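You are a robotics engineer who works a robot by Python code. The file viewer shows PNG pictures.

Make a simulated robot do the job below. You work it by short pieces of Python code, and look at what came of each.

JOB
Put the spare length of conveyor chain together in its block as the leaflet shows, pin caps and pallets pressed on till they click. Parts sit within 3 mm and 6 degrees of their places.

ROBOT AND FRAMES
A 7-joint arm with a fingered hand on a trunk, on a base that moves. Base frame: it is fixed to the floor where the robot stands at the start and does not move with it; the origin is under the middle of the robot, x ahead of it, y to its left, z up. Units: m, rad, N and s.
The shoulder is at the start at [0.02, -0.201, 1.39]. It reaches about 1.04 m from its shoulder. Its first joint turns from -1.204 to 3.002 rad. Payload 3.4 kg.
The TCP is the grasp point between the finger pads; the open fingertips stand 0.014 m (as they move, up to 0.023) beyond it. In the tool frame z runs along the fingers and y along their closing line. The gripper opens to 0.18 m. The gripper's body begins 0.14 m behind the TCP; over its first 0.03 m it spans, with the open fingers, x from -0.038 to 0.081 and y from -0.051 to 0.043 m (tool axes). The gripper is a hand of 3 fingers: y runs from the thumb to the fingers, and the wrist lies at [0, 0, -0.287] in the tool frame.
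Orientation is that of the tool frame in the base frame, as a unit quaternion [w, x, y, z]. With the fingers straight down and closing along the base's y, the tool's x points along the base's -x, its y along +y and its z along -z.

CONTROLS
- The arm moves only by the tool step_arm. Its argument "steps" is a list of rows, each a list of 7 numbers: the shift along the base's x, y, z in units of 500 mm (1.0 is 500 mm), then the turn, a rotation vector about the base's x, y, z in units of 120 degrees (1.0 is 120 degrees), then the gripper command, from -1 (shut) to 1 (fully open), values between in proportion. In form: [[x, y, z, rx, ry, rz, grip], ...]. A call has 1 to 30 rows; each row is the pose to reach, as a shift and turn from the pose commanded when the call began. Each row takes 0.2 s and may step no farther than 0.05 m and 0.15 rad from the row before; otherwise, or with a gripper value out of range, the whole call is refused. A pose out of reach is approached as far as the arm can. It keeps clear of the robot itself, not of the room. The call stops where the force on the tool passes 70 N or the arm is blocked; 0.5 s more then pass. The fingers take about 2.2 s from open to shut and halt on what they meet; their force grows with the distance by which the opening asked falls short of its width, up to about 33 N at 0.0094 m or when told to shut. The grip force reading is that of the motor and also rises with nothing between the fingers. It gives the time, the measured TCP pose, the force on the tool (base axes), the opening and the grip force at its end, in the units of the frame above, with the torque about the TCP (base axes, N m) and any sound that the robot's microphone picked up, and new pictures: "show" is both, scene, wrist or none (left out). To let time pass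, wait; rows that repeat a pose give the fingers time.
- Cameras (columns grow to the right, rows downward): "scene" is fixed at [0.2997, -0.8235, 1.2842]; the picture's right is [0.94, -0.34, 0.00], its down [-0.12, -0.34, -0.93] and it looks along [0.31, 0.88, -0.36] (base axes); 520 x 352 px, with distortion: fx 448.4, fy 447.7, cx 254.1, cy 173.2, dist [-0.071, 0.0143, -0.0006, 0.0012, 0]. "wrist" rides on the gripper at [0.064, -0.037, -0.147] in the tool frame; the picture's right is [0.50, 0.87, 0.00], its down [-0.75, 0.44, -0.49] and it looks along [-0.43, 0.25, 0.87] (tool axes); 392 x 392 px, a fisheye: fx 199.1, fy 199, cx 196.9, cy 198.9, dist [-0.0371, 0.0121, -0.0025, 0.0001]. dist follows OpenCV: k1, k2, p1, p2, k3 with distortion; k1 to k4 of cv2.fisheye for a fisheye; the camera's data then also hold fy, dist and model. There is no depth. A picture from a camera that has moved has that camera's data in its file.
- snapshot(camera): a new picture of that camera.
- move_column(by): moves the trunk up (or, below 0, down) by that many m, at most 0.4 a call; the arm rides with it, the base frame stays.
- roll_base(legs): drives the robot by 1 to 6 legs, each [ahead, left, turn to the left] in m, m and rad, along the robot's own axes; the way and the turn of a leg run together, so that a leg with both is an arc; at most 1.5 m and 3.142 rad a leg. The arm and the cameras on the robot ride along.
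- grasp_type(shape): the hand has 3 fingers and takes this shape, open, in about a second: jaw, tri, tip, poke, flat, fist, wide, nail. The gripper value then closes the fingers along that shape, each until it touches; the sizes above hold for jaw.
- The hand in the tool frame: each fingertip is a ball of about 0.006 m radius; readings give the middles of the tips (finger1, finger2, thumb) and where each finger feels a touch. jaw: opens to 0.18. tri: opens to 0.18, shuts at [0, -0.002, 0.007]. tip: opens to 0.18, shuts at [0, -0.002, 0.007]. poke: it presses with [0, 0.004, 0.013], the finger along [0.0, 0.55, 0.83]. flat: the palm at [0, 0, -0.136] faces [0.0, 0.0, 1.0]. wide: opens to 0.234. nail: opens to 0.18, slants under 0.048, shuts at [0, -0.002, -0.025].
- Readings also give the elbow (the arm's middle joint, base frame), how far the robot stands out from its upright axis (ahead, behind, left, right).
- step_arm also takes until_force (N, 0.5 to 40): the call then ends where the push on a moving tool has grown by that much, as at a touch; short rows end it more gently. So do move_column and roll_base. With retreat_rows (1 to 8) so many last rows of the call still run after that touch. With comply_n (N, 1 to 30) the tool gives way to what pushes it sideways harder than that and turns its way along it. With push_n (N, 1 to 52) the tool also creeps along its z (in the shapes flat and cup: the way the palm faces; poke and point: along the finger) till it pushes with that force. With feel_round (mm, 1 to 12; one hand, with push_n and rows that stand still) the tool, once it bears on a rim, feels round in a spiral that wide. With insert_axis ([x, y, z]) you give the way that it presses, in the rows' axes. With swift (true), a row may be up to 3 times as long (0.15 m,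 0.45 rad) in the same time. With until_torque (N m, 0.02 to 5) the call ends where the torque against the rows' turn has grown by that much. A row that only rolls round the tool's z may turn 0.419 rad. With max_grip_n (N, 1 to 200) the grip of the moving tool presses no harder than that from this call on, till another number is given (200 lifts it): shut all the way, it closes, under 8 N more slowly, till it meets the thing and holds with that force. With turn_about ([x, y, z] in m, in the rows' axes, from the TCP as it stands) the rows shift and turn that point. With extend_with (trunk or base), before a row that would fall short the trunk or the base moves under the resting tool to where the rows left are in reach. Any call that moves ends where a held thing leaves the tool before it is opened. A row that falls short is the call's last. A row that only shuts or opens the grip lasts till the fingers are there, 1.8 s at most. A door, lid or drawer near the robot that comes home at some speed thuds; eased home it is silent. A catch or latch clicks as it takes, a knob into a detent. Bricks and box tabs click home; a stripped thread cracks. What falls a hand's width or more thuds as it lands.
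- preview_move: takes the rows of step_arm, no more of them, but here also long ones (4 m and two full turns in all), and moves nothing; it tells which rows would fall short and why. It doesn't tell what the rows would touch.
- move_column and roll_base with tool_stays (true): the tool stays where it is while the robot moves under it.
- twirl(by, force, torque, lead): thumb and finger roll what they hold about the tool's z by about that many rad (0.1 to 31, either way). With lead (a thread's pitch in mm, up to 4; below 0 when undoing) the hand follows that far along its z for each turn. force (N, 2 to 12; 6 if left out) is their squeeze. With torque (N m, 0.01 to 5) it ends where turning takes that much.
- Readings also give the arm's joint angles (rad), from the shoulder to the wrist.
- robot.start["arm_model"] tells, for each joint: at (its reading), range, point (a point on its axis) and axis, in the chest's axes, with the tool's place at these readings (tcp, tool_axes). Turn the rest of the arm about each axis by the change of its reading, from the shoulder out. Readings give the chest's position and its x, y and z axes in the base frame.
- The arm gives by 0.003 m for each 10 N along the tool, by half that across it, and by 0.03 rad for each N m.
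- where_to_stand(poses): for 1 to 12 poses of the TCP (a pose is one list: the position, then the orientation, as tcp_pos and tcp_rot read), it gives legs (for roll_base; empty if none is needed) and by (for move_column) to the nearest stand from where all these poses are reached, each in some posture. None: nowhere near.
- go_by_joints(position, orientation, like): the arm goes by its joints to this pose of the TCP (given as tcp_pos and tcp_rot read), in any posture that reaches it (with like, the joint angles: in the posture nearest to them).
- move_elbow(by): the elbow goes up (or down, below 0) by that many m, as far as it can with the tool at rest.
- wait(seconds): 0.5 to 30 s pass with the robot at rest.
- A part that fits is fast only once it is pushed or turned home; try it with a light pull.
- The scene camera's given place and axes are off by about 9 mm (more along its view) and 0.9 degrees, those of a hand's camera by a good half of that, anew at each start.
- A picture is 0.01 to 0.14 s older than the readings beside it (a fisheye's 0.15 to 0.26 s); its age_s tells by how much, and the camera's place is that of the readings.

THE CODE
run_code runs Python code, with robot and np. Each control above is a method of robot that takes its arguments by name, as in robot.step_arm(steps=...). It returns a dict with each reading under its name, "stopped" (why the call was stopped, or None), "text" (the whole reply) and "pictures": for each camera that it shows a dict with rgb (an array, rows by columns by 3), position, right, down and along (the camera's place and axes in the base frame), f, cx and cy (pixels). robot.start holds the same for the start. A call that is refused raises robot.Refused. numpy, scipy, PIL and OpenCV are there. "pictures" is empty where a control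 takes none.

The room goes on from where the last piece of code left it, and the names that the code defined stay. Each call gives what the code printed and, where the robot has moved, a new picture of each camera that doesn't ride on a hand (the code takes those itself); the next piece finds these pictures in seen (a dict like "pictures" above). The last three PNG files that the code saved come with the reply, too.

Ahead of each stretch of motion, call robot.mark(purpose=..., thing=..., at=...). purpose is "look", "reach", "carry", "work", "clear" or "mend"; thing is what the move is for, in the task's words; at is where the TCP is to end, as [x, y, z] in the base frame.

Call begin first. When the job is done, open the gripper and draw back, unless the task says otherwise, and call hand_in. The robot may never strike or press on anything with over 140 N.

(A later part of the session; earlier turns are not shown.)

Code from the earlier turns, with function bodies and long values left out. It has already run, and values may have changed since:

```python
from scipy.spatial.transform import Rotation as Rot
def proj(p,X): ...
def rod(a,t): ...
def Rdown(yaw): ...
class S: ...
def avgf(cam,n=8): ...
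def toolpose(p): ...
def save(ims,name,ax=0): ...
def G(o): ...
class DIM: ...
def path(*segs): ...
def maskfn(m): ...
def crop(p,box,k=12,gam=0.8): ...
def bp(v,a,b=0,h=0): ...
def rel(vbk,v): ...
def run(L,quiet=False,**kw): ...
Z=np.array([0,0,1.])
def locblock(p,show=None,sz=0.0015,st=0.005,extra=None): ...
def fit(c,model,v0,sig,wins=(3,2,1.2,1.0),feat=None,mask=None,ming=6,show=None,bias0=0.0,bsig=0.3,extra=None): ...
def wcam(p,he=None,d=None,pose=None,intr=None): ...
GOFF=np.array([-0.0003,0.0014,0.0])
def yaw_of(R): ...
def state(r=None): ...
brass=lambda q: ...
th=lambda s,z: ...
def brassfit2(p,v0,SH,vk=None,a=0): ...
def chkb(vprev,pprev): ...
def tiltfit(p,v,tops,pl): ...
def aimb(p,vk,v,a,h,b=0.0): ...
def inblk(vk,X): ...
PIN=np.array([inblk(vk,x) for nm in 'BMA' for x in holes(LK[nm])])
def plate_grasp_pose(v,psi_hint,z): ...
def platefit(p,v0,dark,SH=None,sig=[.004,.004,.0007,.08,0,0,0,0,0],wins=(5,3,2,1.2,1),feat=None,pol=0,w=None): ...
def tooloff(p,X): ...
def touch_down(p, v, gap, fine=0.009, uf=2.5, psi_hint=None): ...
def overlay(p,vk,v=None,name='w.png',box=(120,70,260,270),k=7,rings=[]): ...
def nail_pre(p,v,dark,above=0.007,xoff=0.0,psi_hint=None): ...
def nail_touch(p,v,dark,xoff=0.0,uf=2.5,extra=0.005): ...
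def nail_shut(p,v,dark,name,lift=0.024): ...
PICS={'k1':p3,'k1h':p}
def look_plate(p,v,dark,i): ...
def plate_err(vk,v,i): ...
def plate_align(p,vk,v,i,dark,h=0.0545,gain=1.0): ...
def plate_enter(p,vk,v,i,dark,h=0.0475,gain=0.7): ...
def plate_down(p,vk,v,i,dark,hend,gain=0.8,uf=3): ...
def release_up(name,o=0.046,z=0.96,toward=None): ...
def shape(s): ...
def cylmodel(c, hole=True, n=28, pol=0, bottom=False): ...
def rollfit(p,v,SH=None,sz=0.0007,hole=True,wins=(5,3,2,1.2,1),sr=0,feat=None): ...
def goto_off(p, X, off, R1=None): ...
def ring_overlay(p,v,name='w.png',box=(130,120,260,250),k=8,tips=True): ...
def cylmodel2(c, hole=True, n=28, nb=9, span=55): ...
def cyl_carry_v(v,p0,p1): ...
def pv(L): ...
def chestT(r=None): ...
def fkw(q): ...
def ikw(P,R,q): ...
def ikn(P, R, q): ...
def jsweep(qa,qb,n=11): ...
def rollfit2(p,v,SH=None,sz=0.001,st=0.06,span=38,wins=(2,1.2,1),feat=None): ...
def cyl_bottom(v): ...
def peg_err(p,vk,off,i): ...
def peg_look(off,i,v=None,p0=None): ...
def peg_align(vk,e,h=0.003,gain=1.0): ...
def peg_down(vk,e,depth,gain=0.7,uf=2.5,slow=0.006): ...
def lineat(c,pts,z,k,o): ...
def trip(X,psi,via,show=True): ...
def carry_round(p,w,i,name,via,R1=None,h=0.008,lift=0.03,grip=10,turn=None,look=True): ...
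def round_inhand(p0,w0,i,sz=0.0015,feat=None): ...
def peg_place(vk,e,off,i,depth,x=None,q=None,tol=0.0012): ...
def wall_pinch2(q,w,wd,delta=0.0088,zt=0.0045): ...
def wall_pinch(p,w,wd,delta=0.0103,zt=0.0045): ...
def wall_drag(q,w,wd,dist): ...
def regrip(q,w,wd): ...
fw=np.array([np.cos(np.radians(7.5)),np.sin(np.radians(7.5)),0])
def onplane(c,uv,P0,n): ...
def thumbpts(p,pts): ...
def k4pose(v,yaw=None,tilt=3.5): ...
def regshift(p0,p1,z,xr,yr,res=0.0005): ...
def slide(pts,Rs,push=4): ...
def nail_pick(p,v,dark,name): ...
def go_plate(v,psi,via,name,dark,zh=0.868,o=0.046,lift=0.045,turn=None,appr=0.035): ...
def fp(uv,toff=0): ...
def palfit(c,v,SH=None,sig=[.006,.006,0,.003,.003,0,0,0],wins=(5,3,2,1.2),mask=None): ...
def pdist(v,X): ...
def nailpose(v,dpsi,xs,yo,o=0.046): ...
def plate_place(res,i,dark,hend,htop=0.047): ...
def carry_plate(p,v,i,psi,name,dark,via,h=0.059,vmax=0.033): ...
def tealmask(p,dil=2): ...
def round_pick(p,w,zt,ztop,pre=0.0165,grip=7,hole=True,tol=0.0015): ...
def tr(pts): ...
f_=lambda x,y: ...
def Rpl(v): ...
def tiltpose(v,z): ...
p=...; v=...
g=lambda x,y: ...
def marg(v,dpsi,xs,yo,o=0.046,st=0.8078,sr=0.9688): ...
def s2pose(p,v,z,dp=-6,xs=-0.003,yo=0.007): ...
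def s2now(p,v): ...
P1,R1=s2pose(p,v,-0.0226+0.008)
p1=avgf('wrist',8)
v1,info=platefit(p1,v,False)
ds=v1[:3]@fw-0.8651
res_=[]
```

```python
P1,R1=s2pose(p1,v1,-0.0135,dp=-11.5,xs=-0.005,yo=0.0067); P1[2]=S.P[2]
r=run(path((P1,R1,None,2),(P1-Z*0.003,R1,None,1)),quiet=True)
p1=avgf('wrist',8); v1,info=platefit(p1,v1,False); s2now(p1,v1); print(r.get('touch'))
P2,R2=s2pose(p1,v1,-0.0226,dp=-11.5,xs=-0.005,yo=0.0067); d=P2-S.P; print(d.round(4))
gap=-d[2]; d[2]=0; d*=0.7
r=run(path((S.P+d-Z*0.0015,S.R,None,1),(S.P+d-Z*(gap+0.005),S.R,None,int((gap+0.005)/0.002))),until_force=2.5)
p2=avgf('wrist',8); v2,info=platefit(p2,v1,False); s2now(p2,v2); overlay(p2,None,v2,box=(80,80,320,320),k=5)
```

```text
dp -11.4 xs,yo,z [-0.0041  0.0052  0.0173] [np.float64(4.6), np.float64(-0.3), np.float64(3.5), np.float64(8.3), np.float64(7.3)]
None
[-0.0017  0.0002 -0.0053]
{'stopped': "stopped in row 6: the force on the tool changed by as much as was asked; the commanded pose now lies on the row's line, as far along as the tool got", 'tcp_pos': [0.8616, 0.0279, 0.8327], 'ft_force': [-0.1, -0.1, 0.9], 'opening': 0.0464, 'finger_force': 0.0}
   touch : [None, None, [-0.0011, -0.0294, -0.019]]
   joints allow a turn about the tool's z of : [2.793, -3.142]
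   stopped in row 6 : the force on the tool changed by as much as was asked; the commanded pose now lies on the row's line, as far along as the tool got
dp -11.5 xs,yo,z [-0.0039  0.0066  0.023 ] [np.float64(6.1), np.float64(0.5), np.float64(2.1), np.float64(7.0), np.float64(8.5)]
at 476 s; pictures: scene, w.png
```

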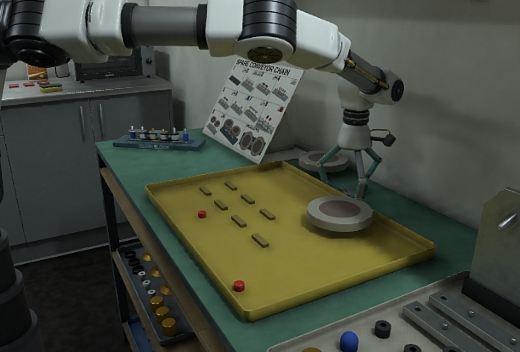

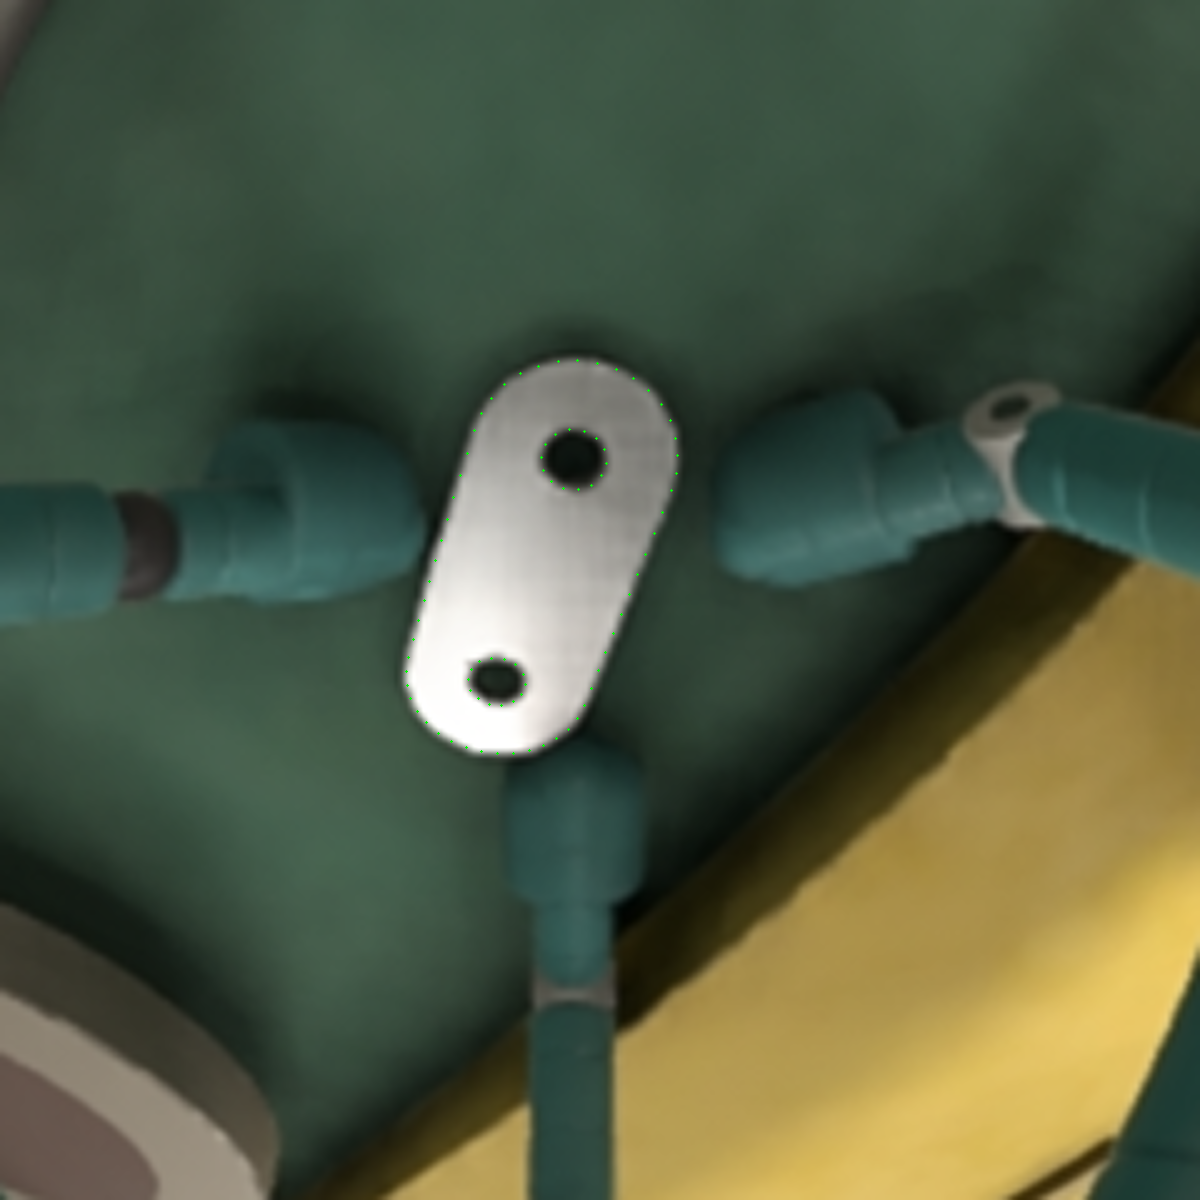

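```python
P1=S.P+S.R[:,0]*0.003+Z*0.0004
r=run([(S.P+S.R[:,0]*0.002+Z*0.0004,S.R,G(0.043)),(P1,S.R,G(0.040)),(P1,S.R,G(0.040))])
p2=avgf('wrist',8); v2,info=platefit(p2,v2,False,sig=[.004,.004,.0007,.15,0,0,0,0,0],wins=(8,5,3,2,1.2,1)); s2now(p2,v2); print(tooloff(p2,v2[:3]).round(4),info); overlay(p2,None,v2,box=(80,80,320,320),k=5)
```

```text
{'stopped': None, 'tcp_pos': [0.8625, 0.0239, 0.8334], 'ft_force': [0.0, -0.3, 3.0], 'opening': 0.0358, 'finger_force': 0.7}
   touch : [None, [-0.0178, 0.0069, -0.0202], [0.0011, -0.0221, -0.0201]]
   joints allow a turn about the tool's z of : [2.793, -3.142]
dp -5.1 xs,yo,z [-0.0054  0.0082  0.022 ] [np.float64(5.1), np.float64(4.5), np.float64(0.9), np.float64(5.4), np.float64(10.1)]
[ 0.0048 -0.0086 -0.022 ] {'n': 76, 'N': 84, 'med': 0.12, 'inl': 0.93, 'bias': 0.02}
at 478 s; pictures: scene, w.png
```

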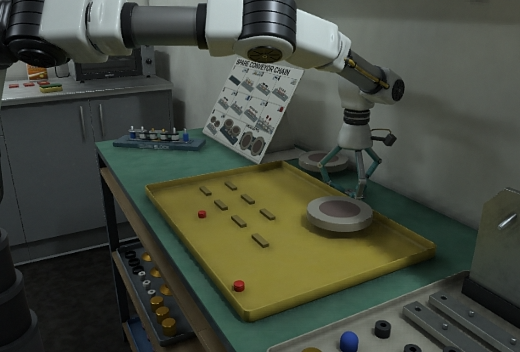

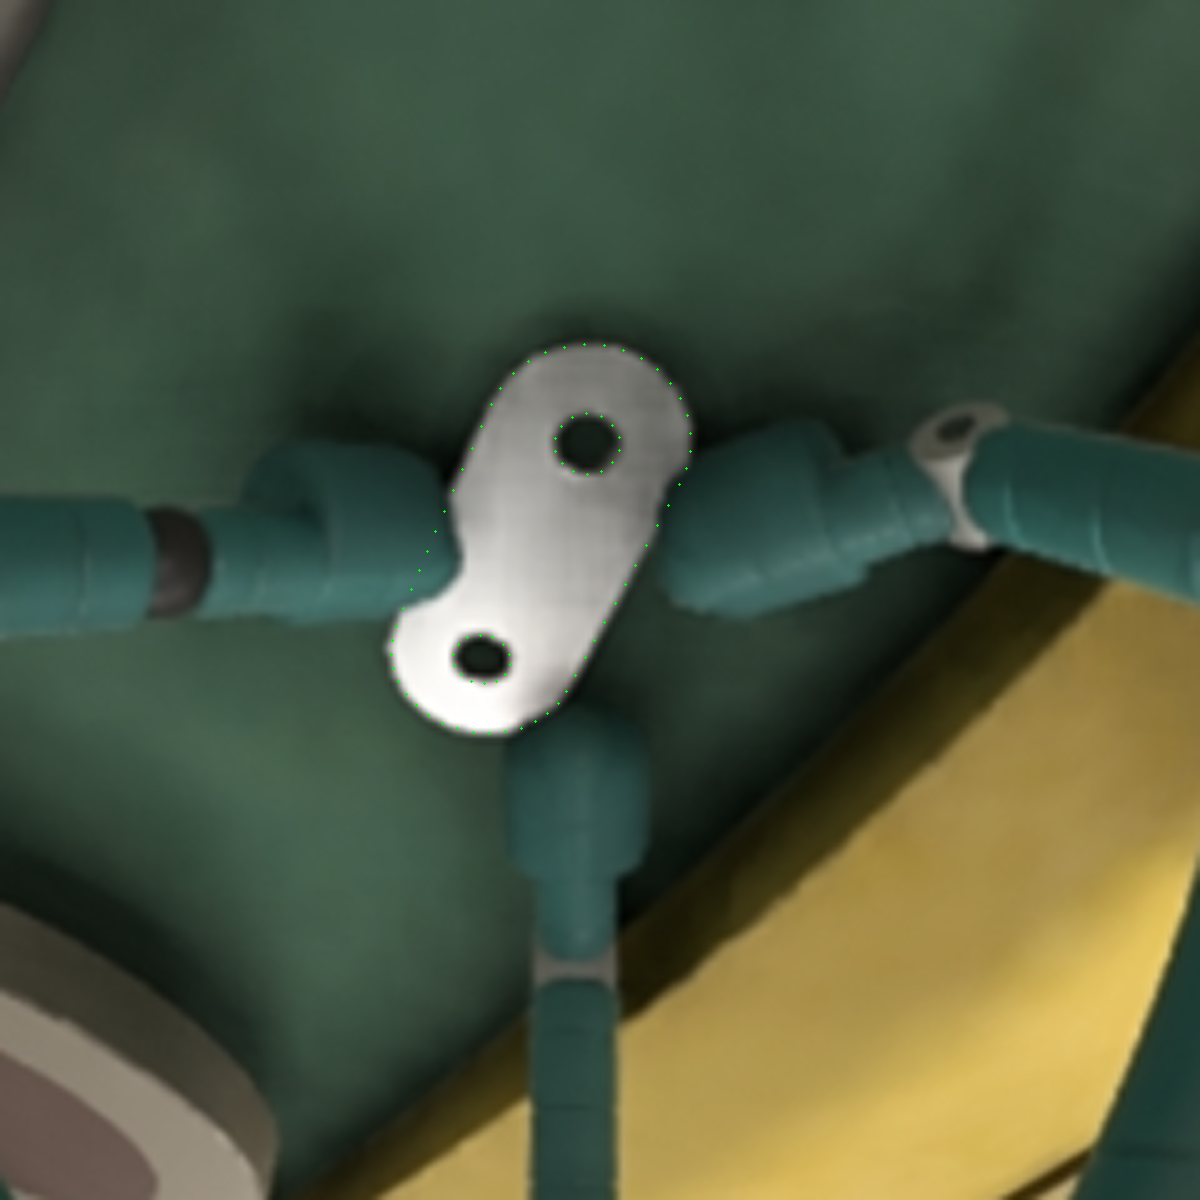

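```python
run([(S.P,S.R,G(0.0445))],quiet=True)
p2=avgf('wrist',8); v2,info=platefit(p2,v2,False); print(tooloff(p2,v2[:3]).round(4),S.last['opening'])
Rn=rod([0,0,1.],np.radians(2.5))@S.R
P1=goto_off(p2,v2[:3],[0,-0.0072,tooloff(p2,v2[:3])[2]],Rn); P1[2]=S.P[2]; print((P1-S.P).round(4))
r=run(path((P1,Rn,None,2),(P1,Rn,None,1)))
p2=avgf('wrist',8); v2,info=platefit(p2,v2,False); s2now(p2,v2); print(tooloff(p2,v2[:3]).round(4),info); overlay(p2,None,v2,box=(80,80,320,320),k=5)
```

```text
[ 0.0046 -0.0086 -0.0228] 0.0441
[ 0.0025 -0.0044  0.    ]
{'stopped': None, 'tcp_pos': [0.8652, 0.0208, 0.832], 'ft_force': [0.4, -0.3, -0.1], 'opening': 0.0449, 'finger_force': 0.0}
   joints allow a turn about the tool's z of : [2.793, -2.967]
dp -1.9 xs,yo,z [-0.0004  0.0064  0.0225] [np.float64(2.7), np.float64(1.6), np.float64(2.8), np.float64(5.8), np.float64(8.0)]
[ 0.0002 -0.0064 -0.0225] {'n': 83, 'N': 84, 'med': 0.11, 'inl': 0.99, 'bias': 0.05}
at 480 s; pictures: scene, w.png
```

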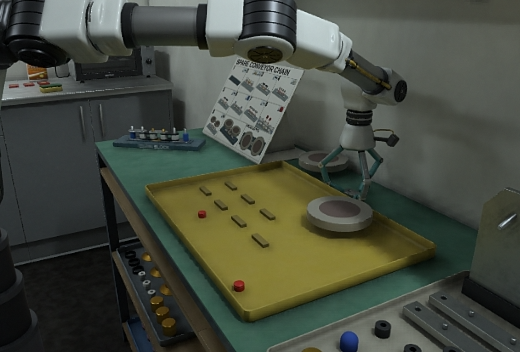

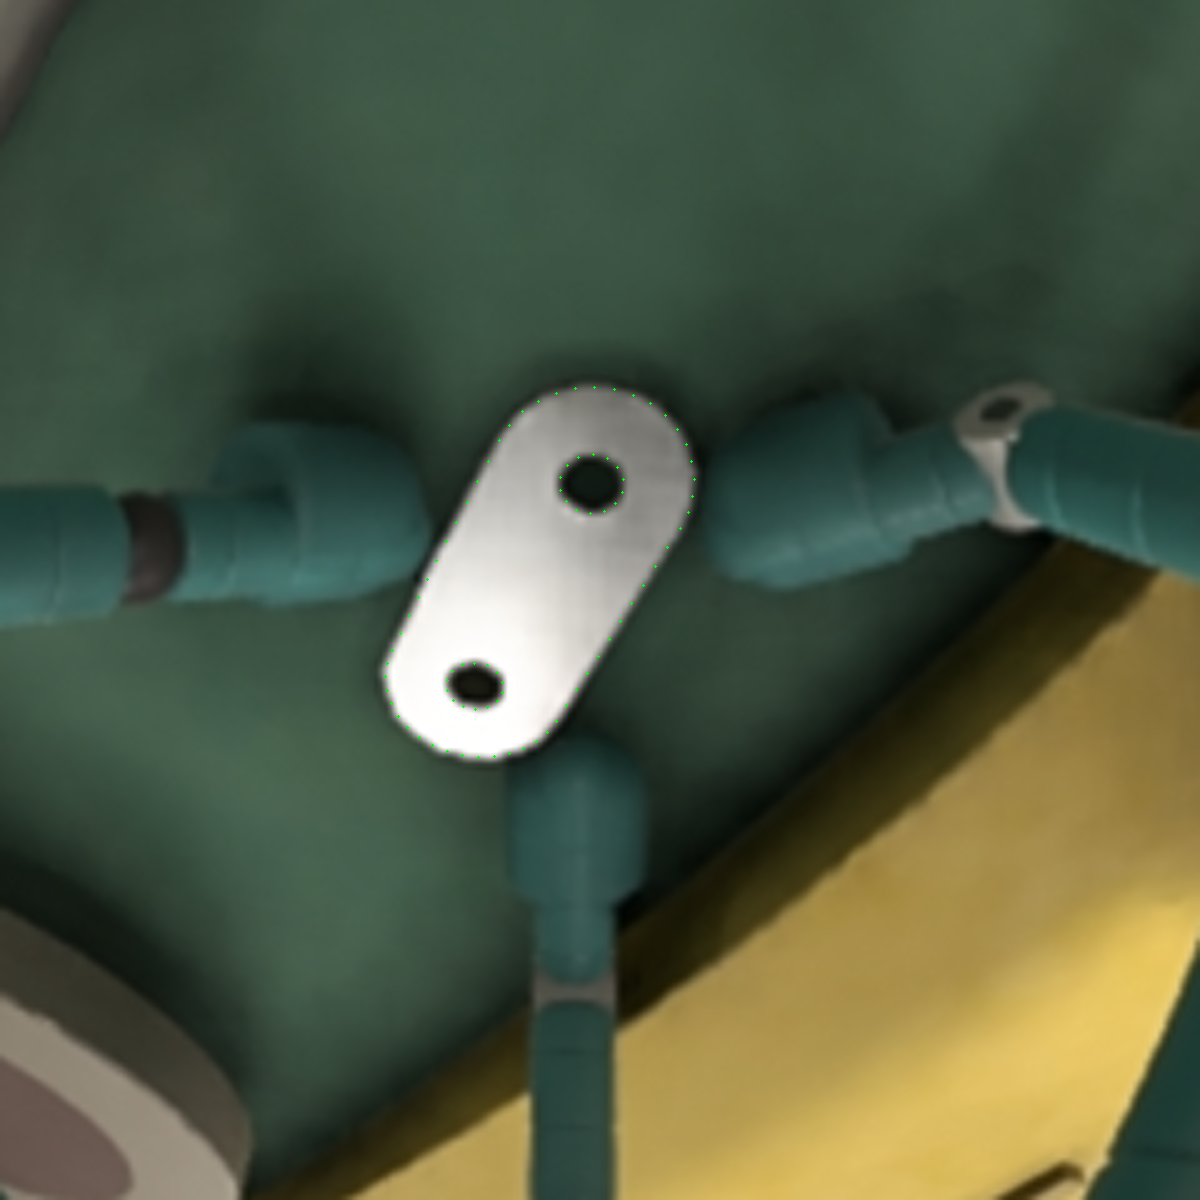

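```python
r=run([(S.P,S.R,S.g)]*2,push_n=3)
p3,v3,ok=nail_shut(p2,v2,False,'steel plate'); print(ok)
```

```text
{'stopped': None, 'tcp_pos': [0.8654, 0.0205, 0.8324], 'ft_force': [0.5, -0.6, 0.6], 'opening': 0.0449, 'finger_force': 0.1}
   mean force : [-0.05, -0.28, 0.28]
   touch : [None, None, [-0.0006, -0.0269, -0.0184]]
   joints allow a turn about the tool's z of : [2.793, -2.967]
{'stopped': None, 'tcp_pos': [0.8656, 0.0204, 0.8329], 'ft_force': [0.0, 0.4, 4.1], 'opening': 0.0328, 'finger_force': 5.0}
   mean force : [-0.5, 0.0, 2.84]
   touch : [[0.014, 0.0055, -0.0203], [-0.0154, 0.0071, -0.0197], [0.0012, -0.021, -0.0202]]
   joints allow a turn about the tool's z of : [2.793, -2.967]
{'stopped': None, 'tcp_pos': [0.8656, 0.0209, 0.8549], 'ft_force': [-0.2, -0.3, -1.5], 'opening': 0.0289, 'finger_force': 4.8}
   touch : [[0.0114, 0.0051, -0.0196], [-0.0136, 0.0051, -0.0209], [0.0012, -0.0222, -0.0176]]
   joints allow a turn about the tool's z of : [2.793, -2.967]
held [ 0.0008 -0.0088 -0.0221] [[0.0137, 0.0103, -0.0262], [-0.0153, 0.0104, -0.026], [0.0002, -0.0234, -0.0247]]
True
at 483 s; pictures: scene, w.png
```

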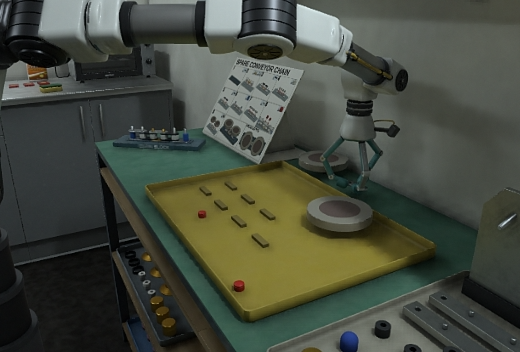

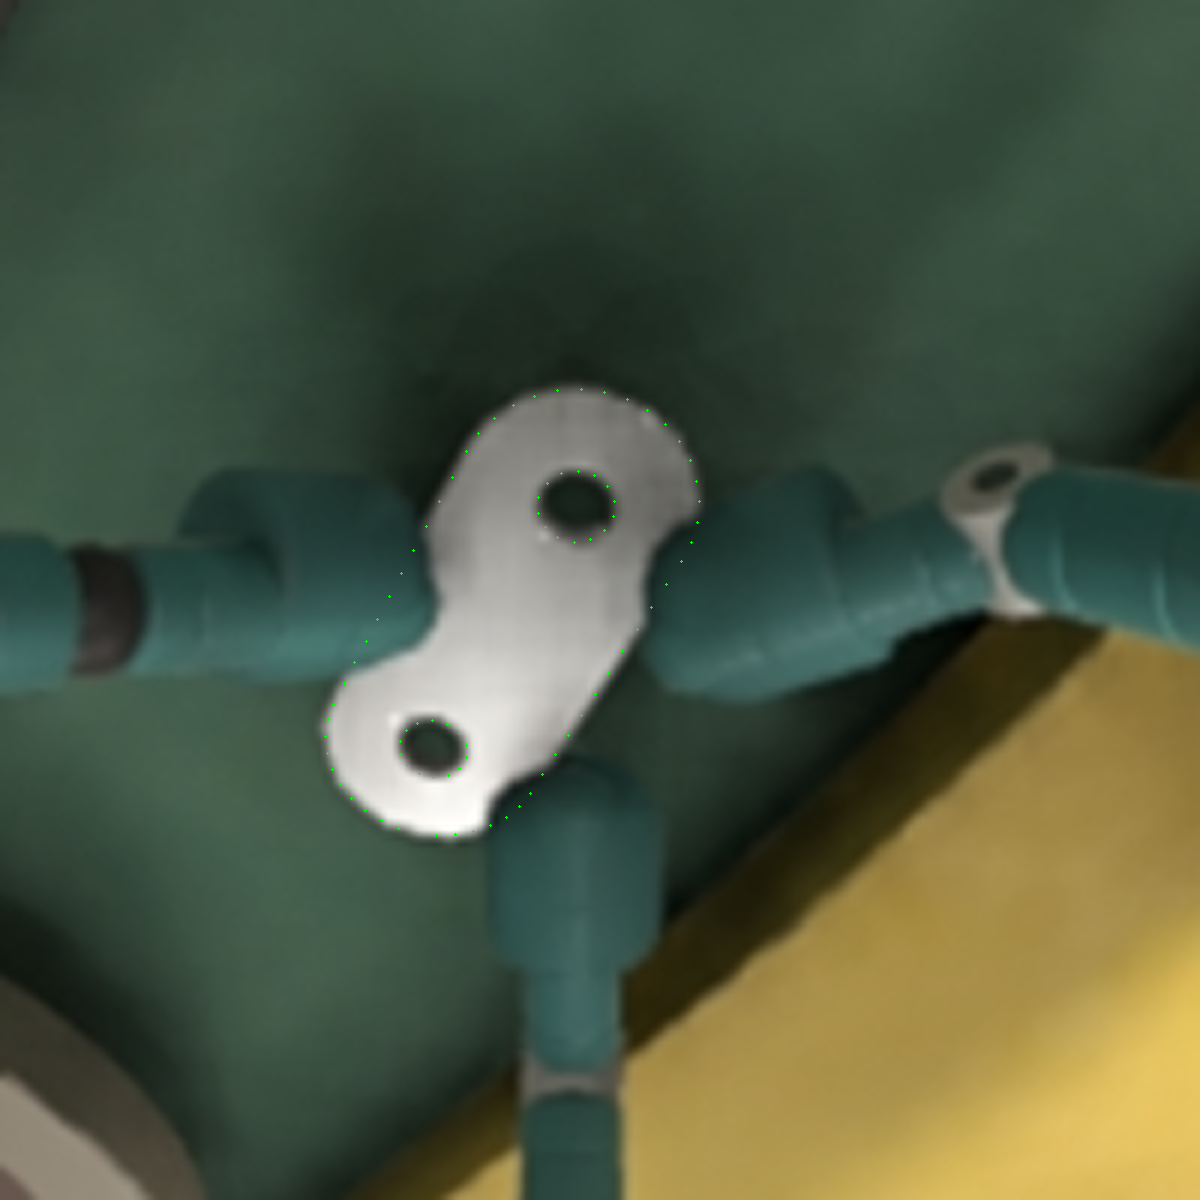

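```python
res=carry_plate(p3,v3,4,np.radians(148.3),'steel plate',False,[np.array([0.86,0.022,0.882]),np.array([0.78,0.06,0.884]),np.array([0.62,0.20,0.884]),np.array([0.565,0.44,0.915])],vmax=0.025); state()
```

```text
[0.5447 0.573  0.9059] 147.3 turn 41.9
{'stopped': None, 'tcp_pos': [0.5487, 0.5717, 0.9045], 'ft_force': [1.0, 0.3, -0.3], 'opening': 0.0288, 'finger_force': 5.2}
   mean force : [0.05, 0.19, -0.37]
   touch : [[0.013, 0.0048, -0.0186], [-0.0148, 0.0061, -0.0192], [0.0043, -0.0229, -0.0178]]
   joints allow a turn about the tool's z of : [2.618, -3.491]
in hand [ 0.0006 -0.0086 -0.0201] err u,v [-0.97 -1.98] h 56.3 rot [-0.17  0.2   1.12]
t 490.5 elbow [0.5461, 0.2123, 1.1916] q [1.337, 0.703, -1.243, 1.093, -1.827, 1.616, 0.483] tips [[0.0147, 0.0101, -0.0252], [-0.0159, 0.0104, -0.0254], [-0.0001, -0.0219, -0.0247]]
at 491 s; pictures: scene, w.png
```

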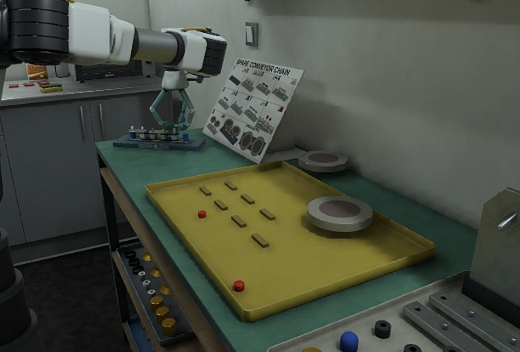

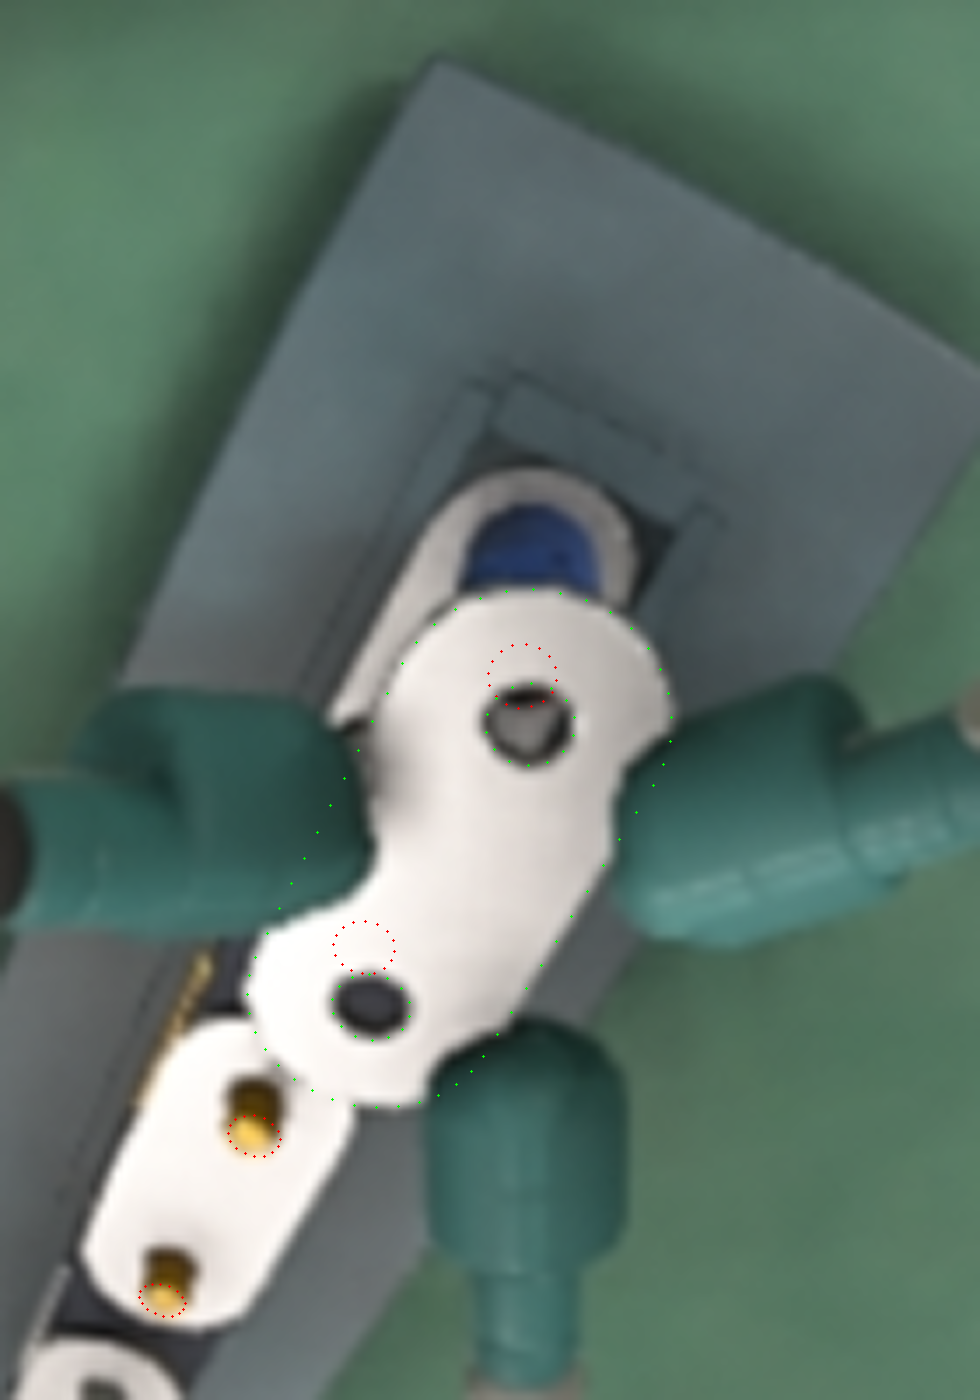

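```python
p5,vk,v5,ok=plate_place(res,4,False,0.033); print(ok)
```

```text
in hand [ 0.0005 -0.0085 -0.0199] err u,v [0.02 0.6 ] h 53.5 rot [-0.08  0.19  0.18]
{'stopped': None, 'tcp_pos': [0.5497, 0.5742, 0.8966], 'ft_force': [0.2, -1.6, 1.0], 'opening': 0.0288, 'finger_force': 4.9}
   touch : [[0.0128, 0.0042, -0.0179], [-0.014, 0.0065, -0.0187], [0.0037, -0.0229, -0.0178]]
   joints allow a turn about the tool's z of : [2.443, -3.491]
in hand [ 0.0005 -0.0085 -0.0197] err u,v [-0.6   0.27] h 47.7 rot [-0.08  0.21  0.12]
{'stopped': "stopped in row 4: the force on the tool changed by as much as was asked; the commanded pose now lies on the row's line, as far along as the tool got", 'tcp_pos': [0.5477, 0.5731, 0.8933], 'ft_force': [-0.8, -0.3, 0.0], 'opening': 0.0253, 'finger_force': 4.9}
   touch : [[0.0126, 0.0006, -0.0199], None, None]
   joints allow a turn about the tool's z of : [2.443, -3.491]
   stopped in row 4 : the force on the tool changed by as much as was asked; the commanded pose now lies on the row's line, as far along as the tool got
in hand [-0.0002 -0.0119 -0.021 ] err u,v [-1.19  3.94] h 46.2 rot [-0.21  0.21  1.24]
True
at 494 s; pictures: scene, w.png
```

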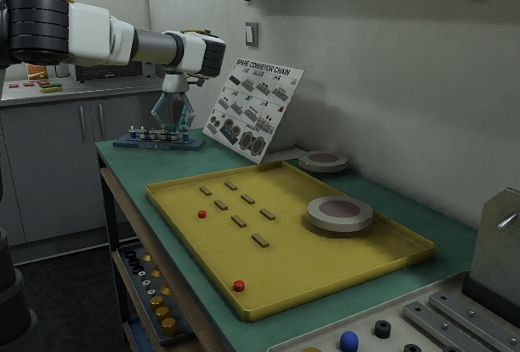

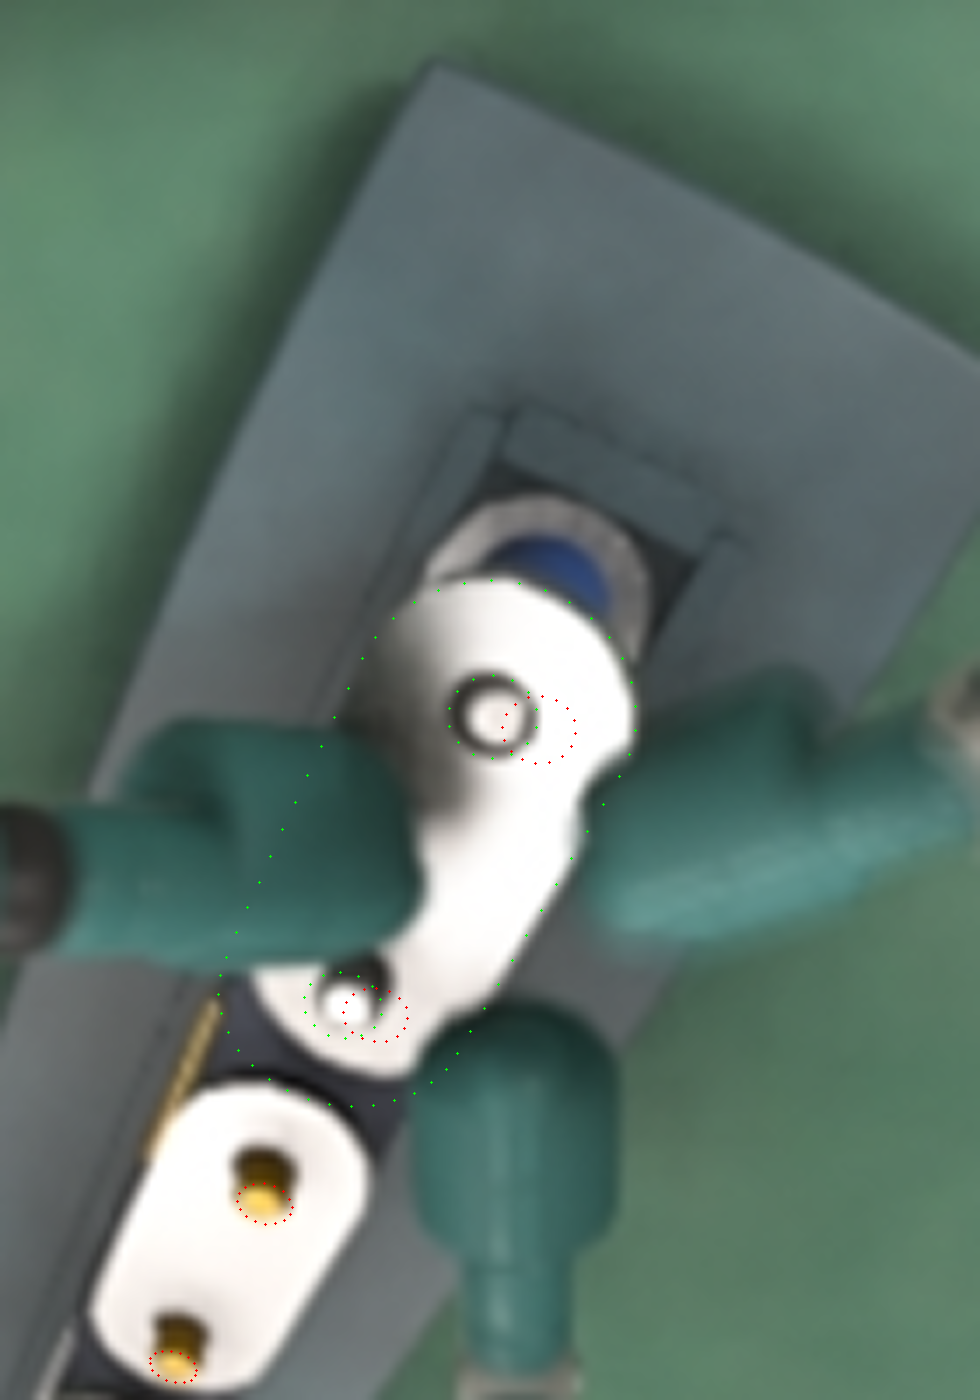

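```python
robot.mark(purpose='mend',thing='steel plate',at=S.P.round(3).tolist())
r=run([(S.P,S.R,G(0.046))]*2)
q=avgf('wrist',8); vk,info=locblock(q); overlay(q,vk,None); ps=avgf('scene',8); save([crop(ps,(105,110,215,160),12)],'s.png')
```

```text
{'stopped': None, 'tcp_pos': [0.5482, 0.5736, 0.8935], 'ft_force': [-0.5, 0.5, 0.5], 'opening': 0.0458, 'finger_force': 0.0}
   mean force : [-0.1, 0.2, 0.07]
   joints allow a turn about the tool's z of : [2.443, -3.491]
at 495 s; pictures: scene, w.png, s.png
```

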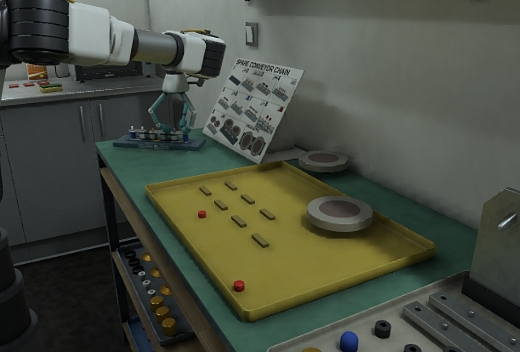

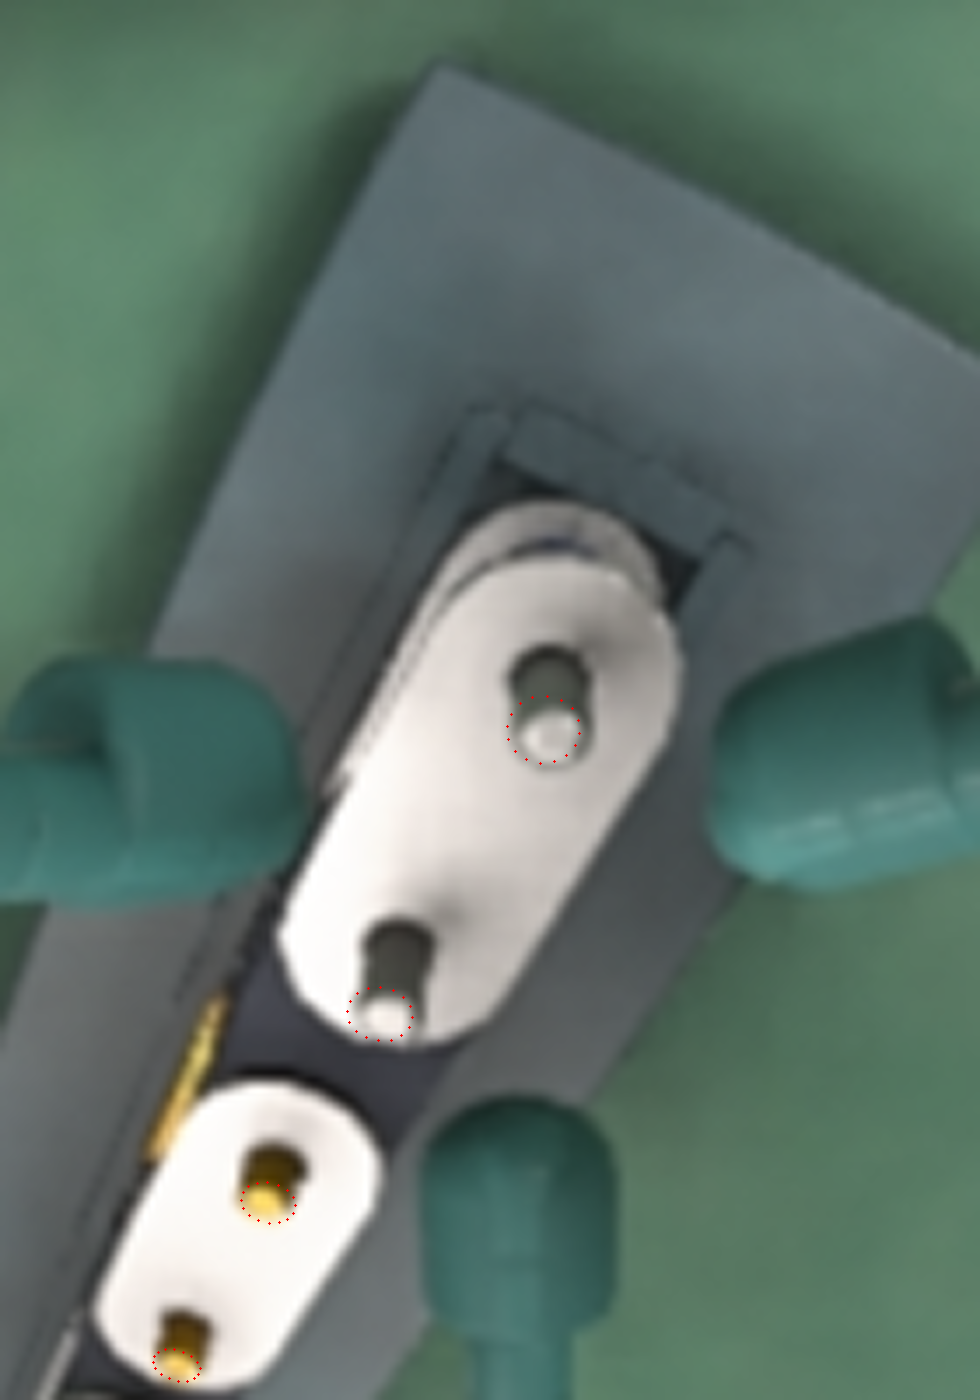

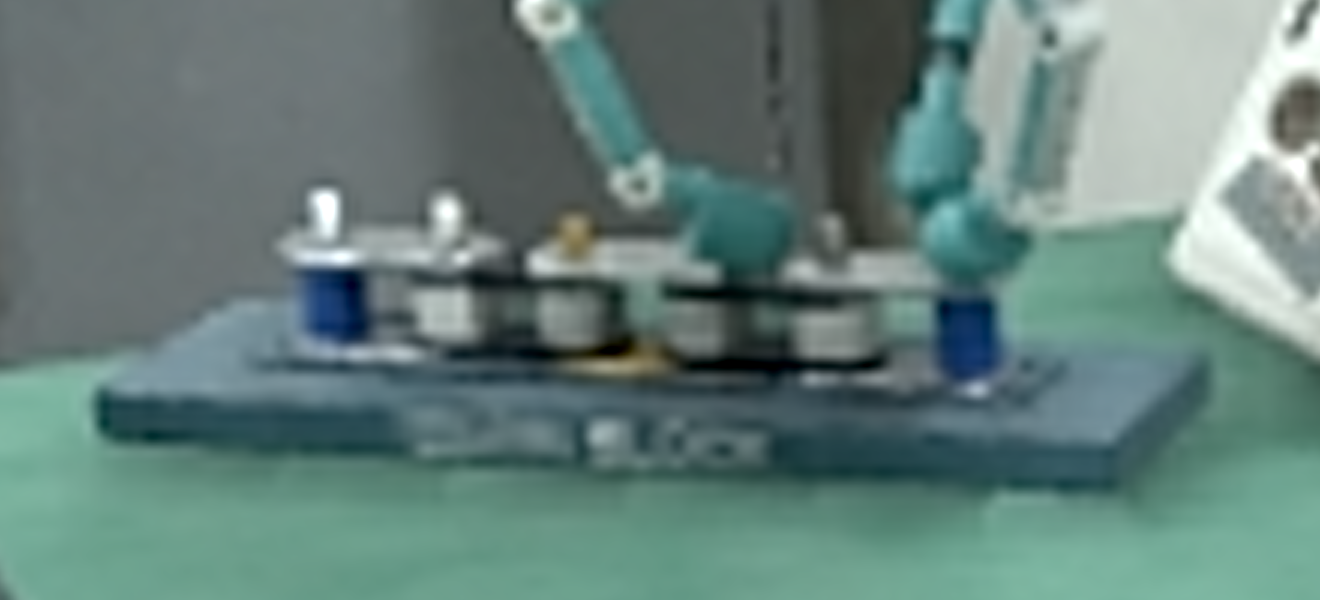

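```python
for i in (4,2):
    a=(PIN[i,0]+PIN[i+1,0])/2
    v0=np.r_[bp(vk,a,0,0.033),vk[3],0,0,0.0373,0.0138,0.0043]
    w,info=platefit(q,v0,False,sig=[.002,.002,.003,.05,.05,.05,0,0,0],wins=(3,2,1.2,1)); print(i,[x.round(2) for x in rel(vk,w)],info)
PICS['done7']=q
save([crop(ps,(195,50,310,170),11)],'s.png')
```

```text
4 [array([75.17, -0.56, 33.37]), array([ 0.09, -0.8 , -0.28])] {'n': 77, 'N': 84, 'med': 0.16, 'inl': 0.88, 'bias': -0.06}
2 [array([-0.24,  0.04, 33.32]), array([-0.52, -0.36, -0.73])] {'n': 80, 'N': 84, 'med': 0.11, 'inl': 0.95, 'bias': 0.02}
at 495 s; pictures: s.png
```

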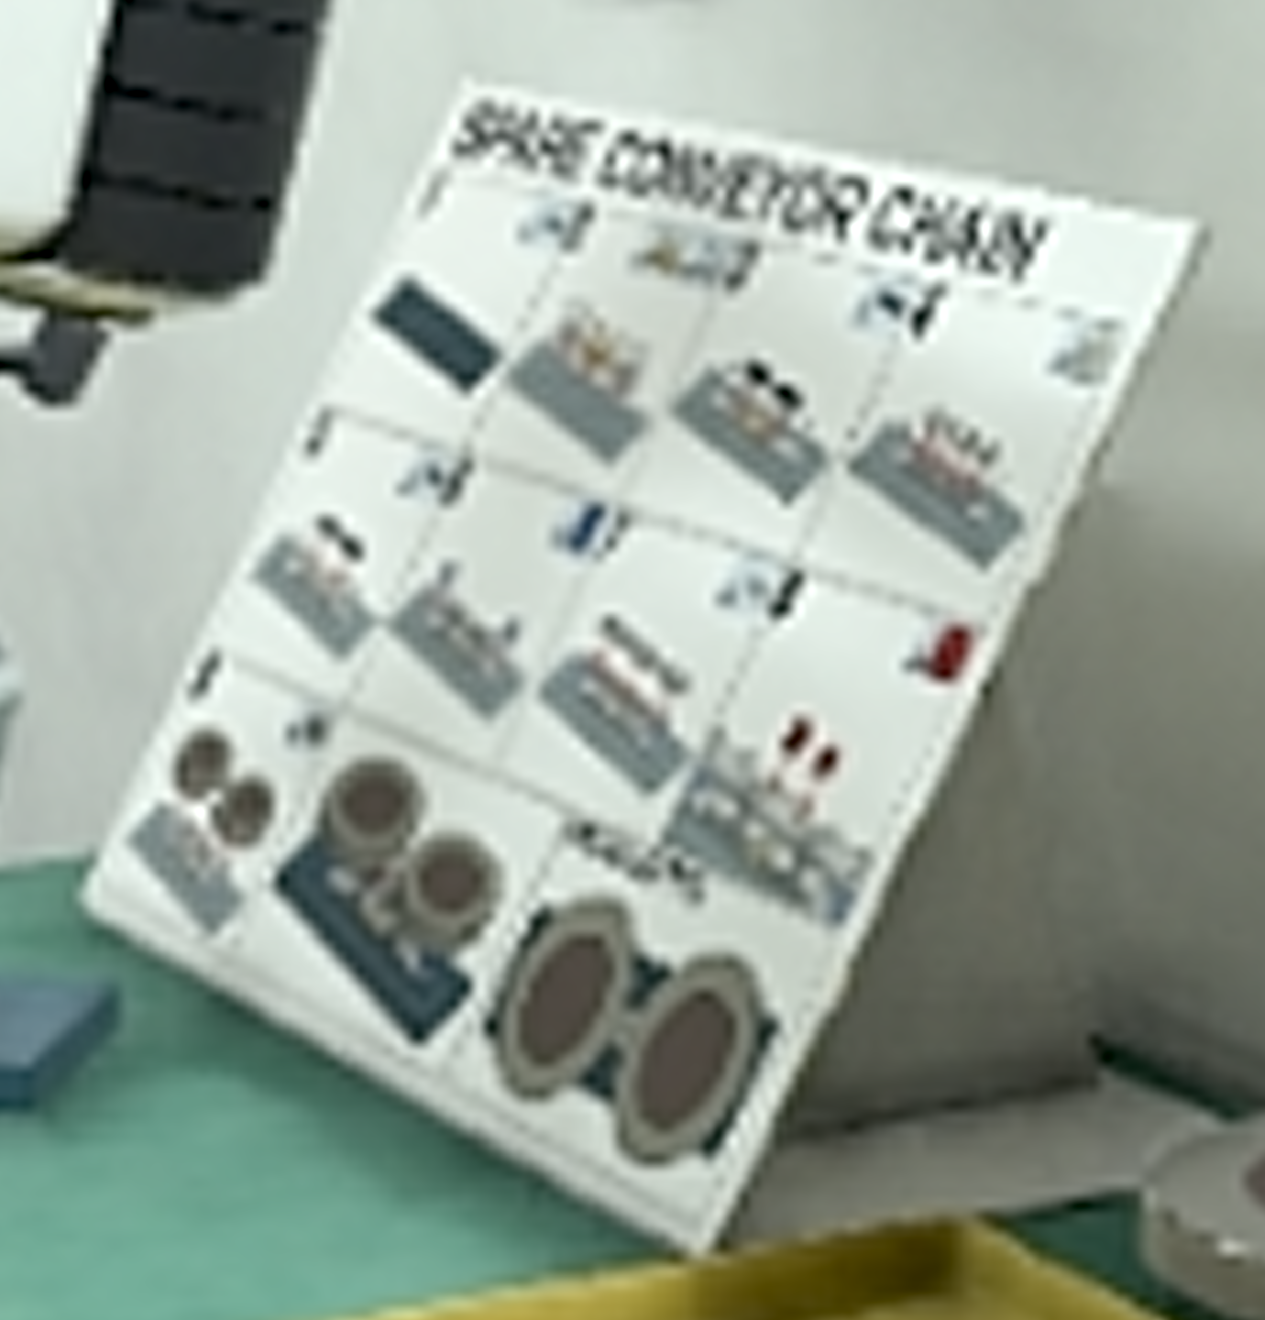

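```python
ims=[]
for nm,X in (('red2',[0.486,0.029,0.863]),('red1',[0.475,-0.255,0.863])):
    for k,pp in PICS.items():
        c=wcam(pp); uv=proj(c,X); d=np.linalg.norm(c['position']-X)
        if np.hypot(uv[0]-197,uv[1]-199)<205 and 12<uv.min() and uv.max()<380 and d<0.27:
            print(nm,k,uv.round(0),d.round(3)); x,y=uv.round().astype(int); ims.append(crop(pp,(x-18,y-18,x+18,y+18),8))
save(ims,'t.png',1)
```

```text
red2 wh2 [127. 196.] 0.225
red2 wh2b [120. 207.] 0.204
red2 k4 [209.  55.] 0.178
red2 s3 [102. 246.] 0.211
red1 wh1 [229. 118.] 0.19
at 495 s; pictures: t.png
```

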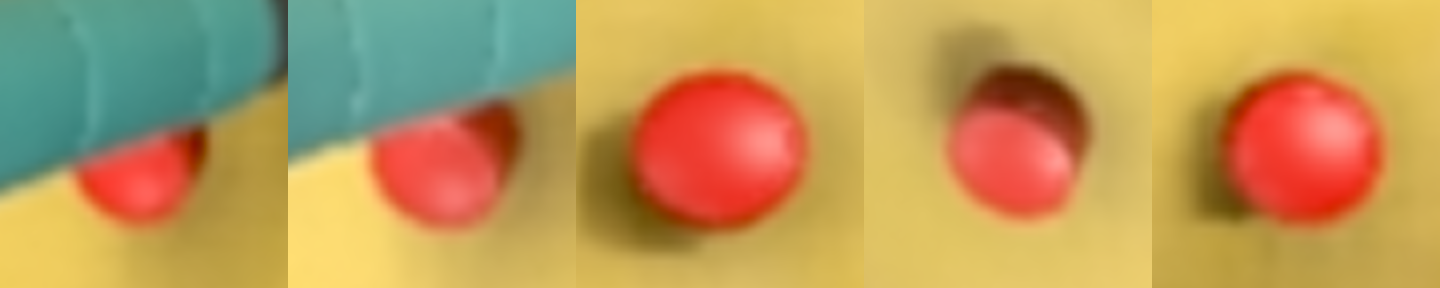

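```python
def capmodel(c,n=40):
    # v=[x,y,zbot,r,h,dr,tx,ty]
    a=np.arange(n)/n*2*np.pi; U0=np.c_[np.cos(a),np.sin(a),0*a]; st={}
    def m(v):
        R=Rot.from_rotvec([v[6],v[7],0]).as_matrix(); U=U0@R.T; ax=R[:,2]
        if 'f' not in st: st['f']=(U*(c['position']-(v[:3]+U*v[3]))).sum(1)>0
        f=st['f'][:,None]
        X=np.where(f,v[:3]+U*v[3],v[:3]+ax*v[4]+U*(v[3]-v[5]))
        return X,U,np.zeros(n)
    return m
```

```text
at 495 s; pictures: none, as the robot has not moved
```

```python
def capmodel(c,n=40):
    a=np.arange(n)/n*2*np.pi; U0=np.c_[np.cos(a),np.sin(a),0*a]; st={}
    def m(v):
        R=Rot.from_rotvec([v[6],v[7],0]).as_matrix(); U=U0@R.T; ax=R[:,2]
        if 'f' not in st: st['f']=(U*(c['position']-(v[:3]+U*v[3]))).sum(1)>0
        X=np.where(st['f'][:,None],v[:3]+U*v[3],v[:3]+ax*v[4]+U*(v[3]-v[5]))
        return X,U,np.ones(n)
    return m
featG=lambda pr:pr[...,1]
def capfit(p,v,sig,SH=None,wins=(5,3,2,1.2,1),usemask=True,bsig=0.05):
    c=wcam(p); return fit(c,capmodel(c),v,sig,feat=featG,mask=maskfn(tealmask(p,1)) if usemask else None,show=SH,bsig=bsig,wins=wins)
SH=[]
for k,X in (('k4',[0.486,0.029]),('s3',[0.486,0.029]),('wh1',[0.475,-0.255])):
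    w,info=capfit(PICS[k],np.r_[X,0.8555,0.0087,0.013,0.0003,0,0],[.004,.004,0,.001,.003,0,0,0],SH); print(k,w.round(4),info)
save(SH,'t.png',1)
for psi in (97.5,148.3,217.5):
    print(psi,'red2',trip([0.486,0.029,0.871],psi,[0.52,0.3,0.95]),'red1',trip([0.475,-0.255,0.871],psi,[0.56,0.1,0.95]))
```

```text
k4 [0.4856 0.0297 0.8555 0.0092 0.0096 0.0003 0.     0.    ] {'n': 37, 'N': 40, 'med': 0.1, 'inl': 0.97, 'bias': -0.0}
s3 [0.485  0.0277 0.8555 0.009  0.0101 0.0003 0.     0.    ] {'n': 40, 'N': 40, 'med': 0.06, 'inl': 1.0, 'bias': -0.0}
wh1 [ 0.4753 -0.256   0.8555  0.0092  0.0095  0.0003  0.      0.    ] {'n': 37, 'N': 40, 'med': 0.11, 'inl': 0.95, 'bias': 0.0}
97.5 red2 (True, 'every row is in reach') red1 (False, 'would fall short: row 11, 12, 13, 14, 15, 16, 17, 18, 19 (row 11: joint 2 at its end (1 is at the shoulder); short by 0.046 m and 0.052 rad; another p')
148.3 red2 (True, 'every row is in reach') red1 (False, 'would fall short: row 11, 12, 13, 14, 15, 16, 17, 18, 19 (row 11: joint 2 at its end (1 is at the shoulder); short by 0.046 m and 0.0 rad; another pos')
217.5 red2 (True, 'every row is in reach') red1 (False, 'would fall short: row 11, 12, 13, 14, 15, 16, 17, 18, 19 (row 11: joint 2 at its end (1 is at the shoulder); short by 0.047 m and 0.07 rad; another po')
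at 495 s; pictures: scene, t.png
```

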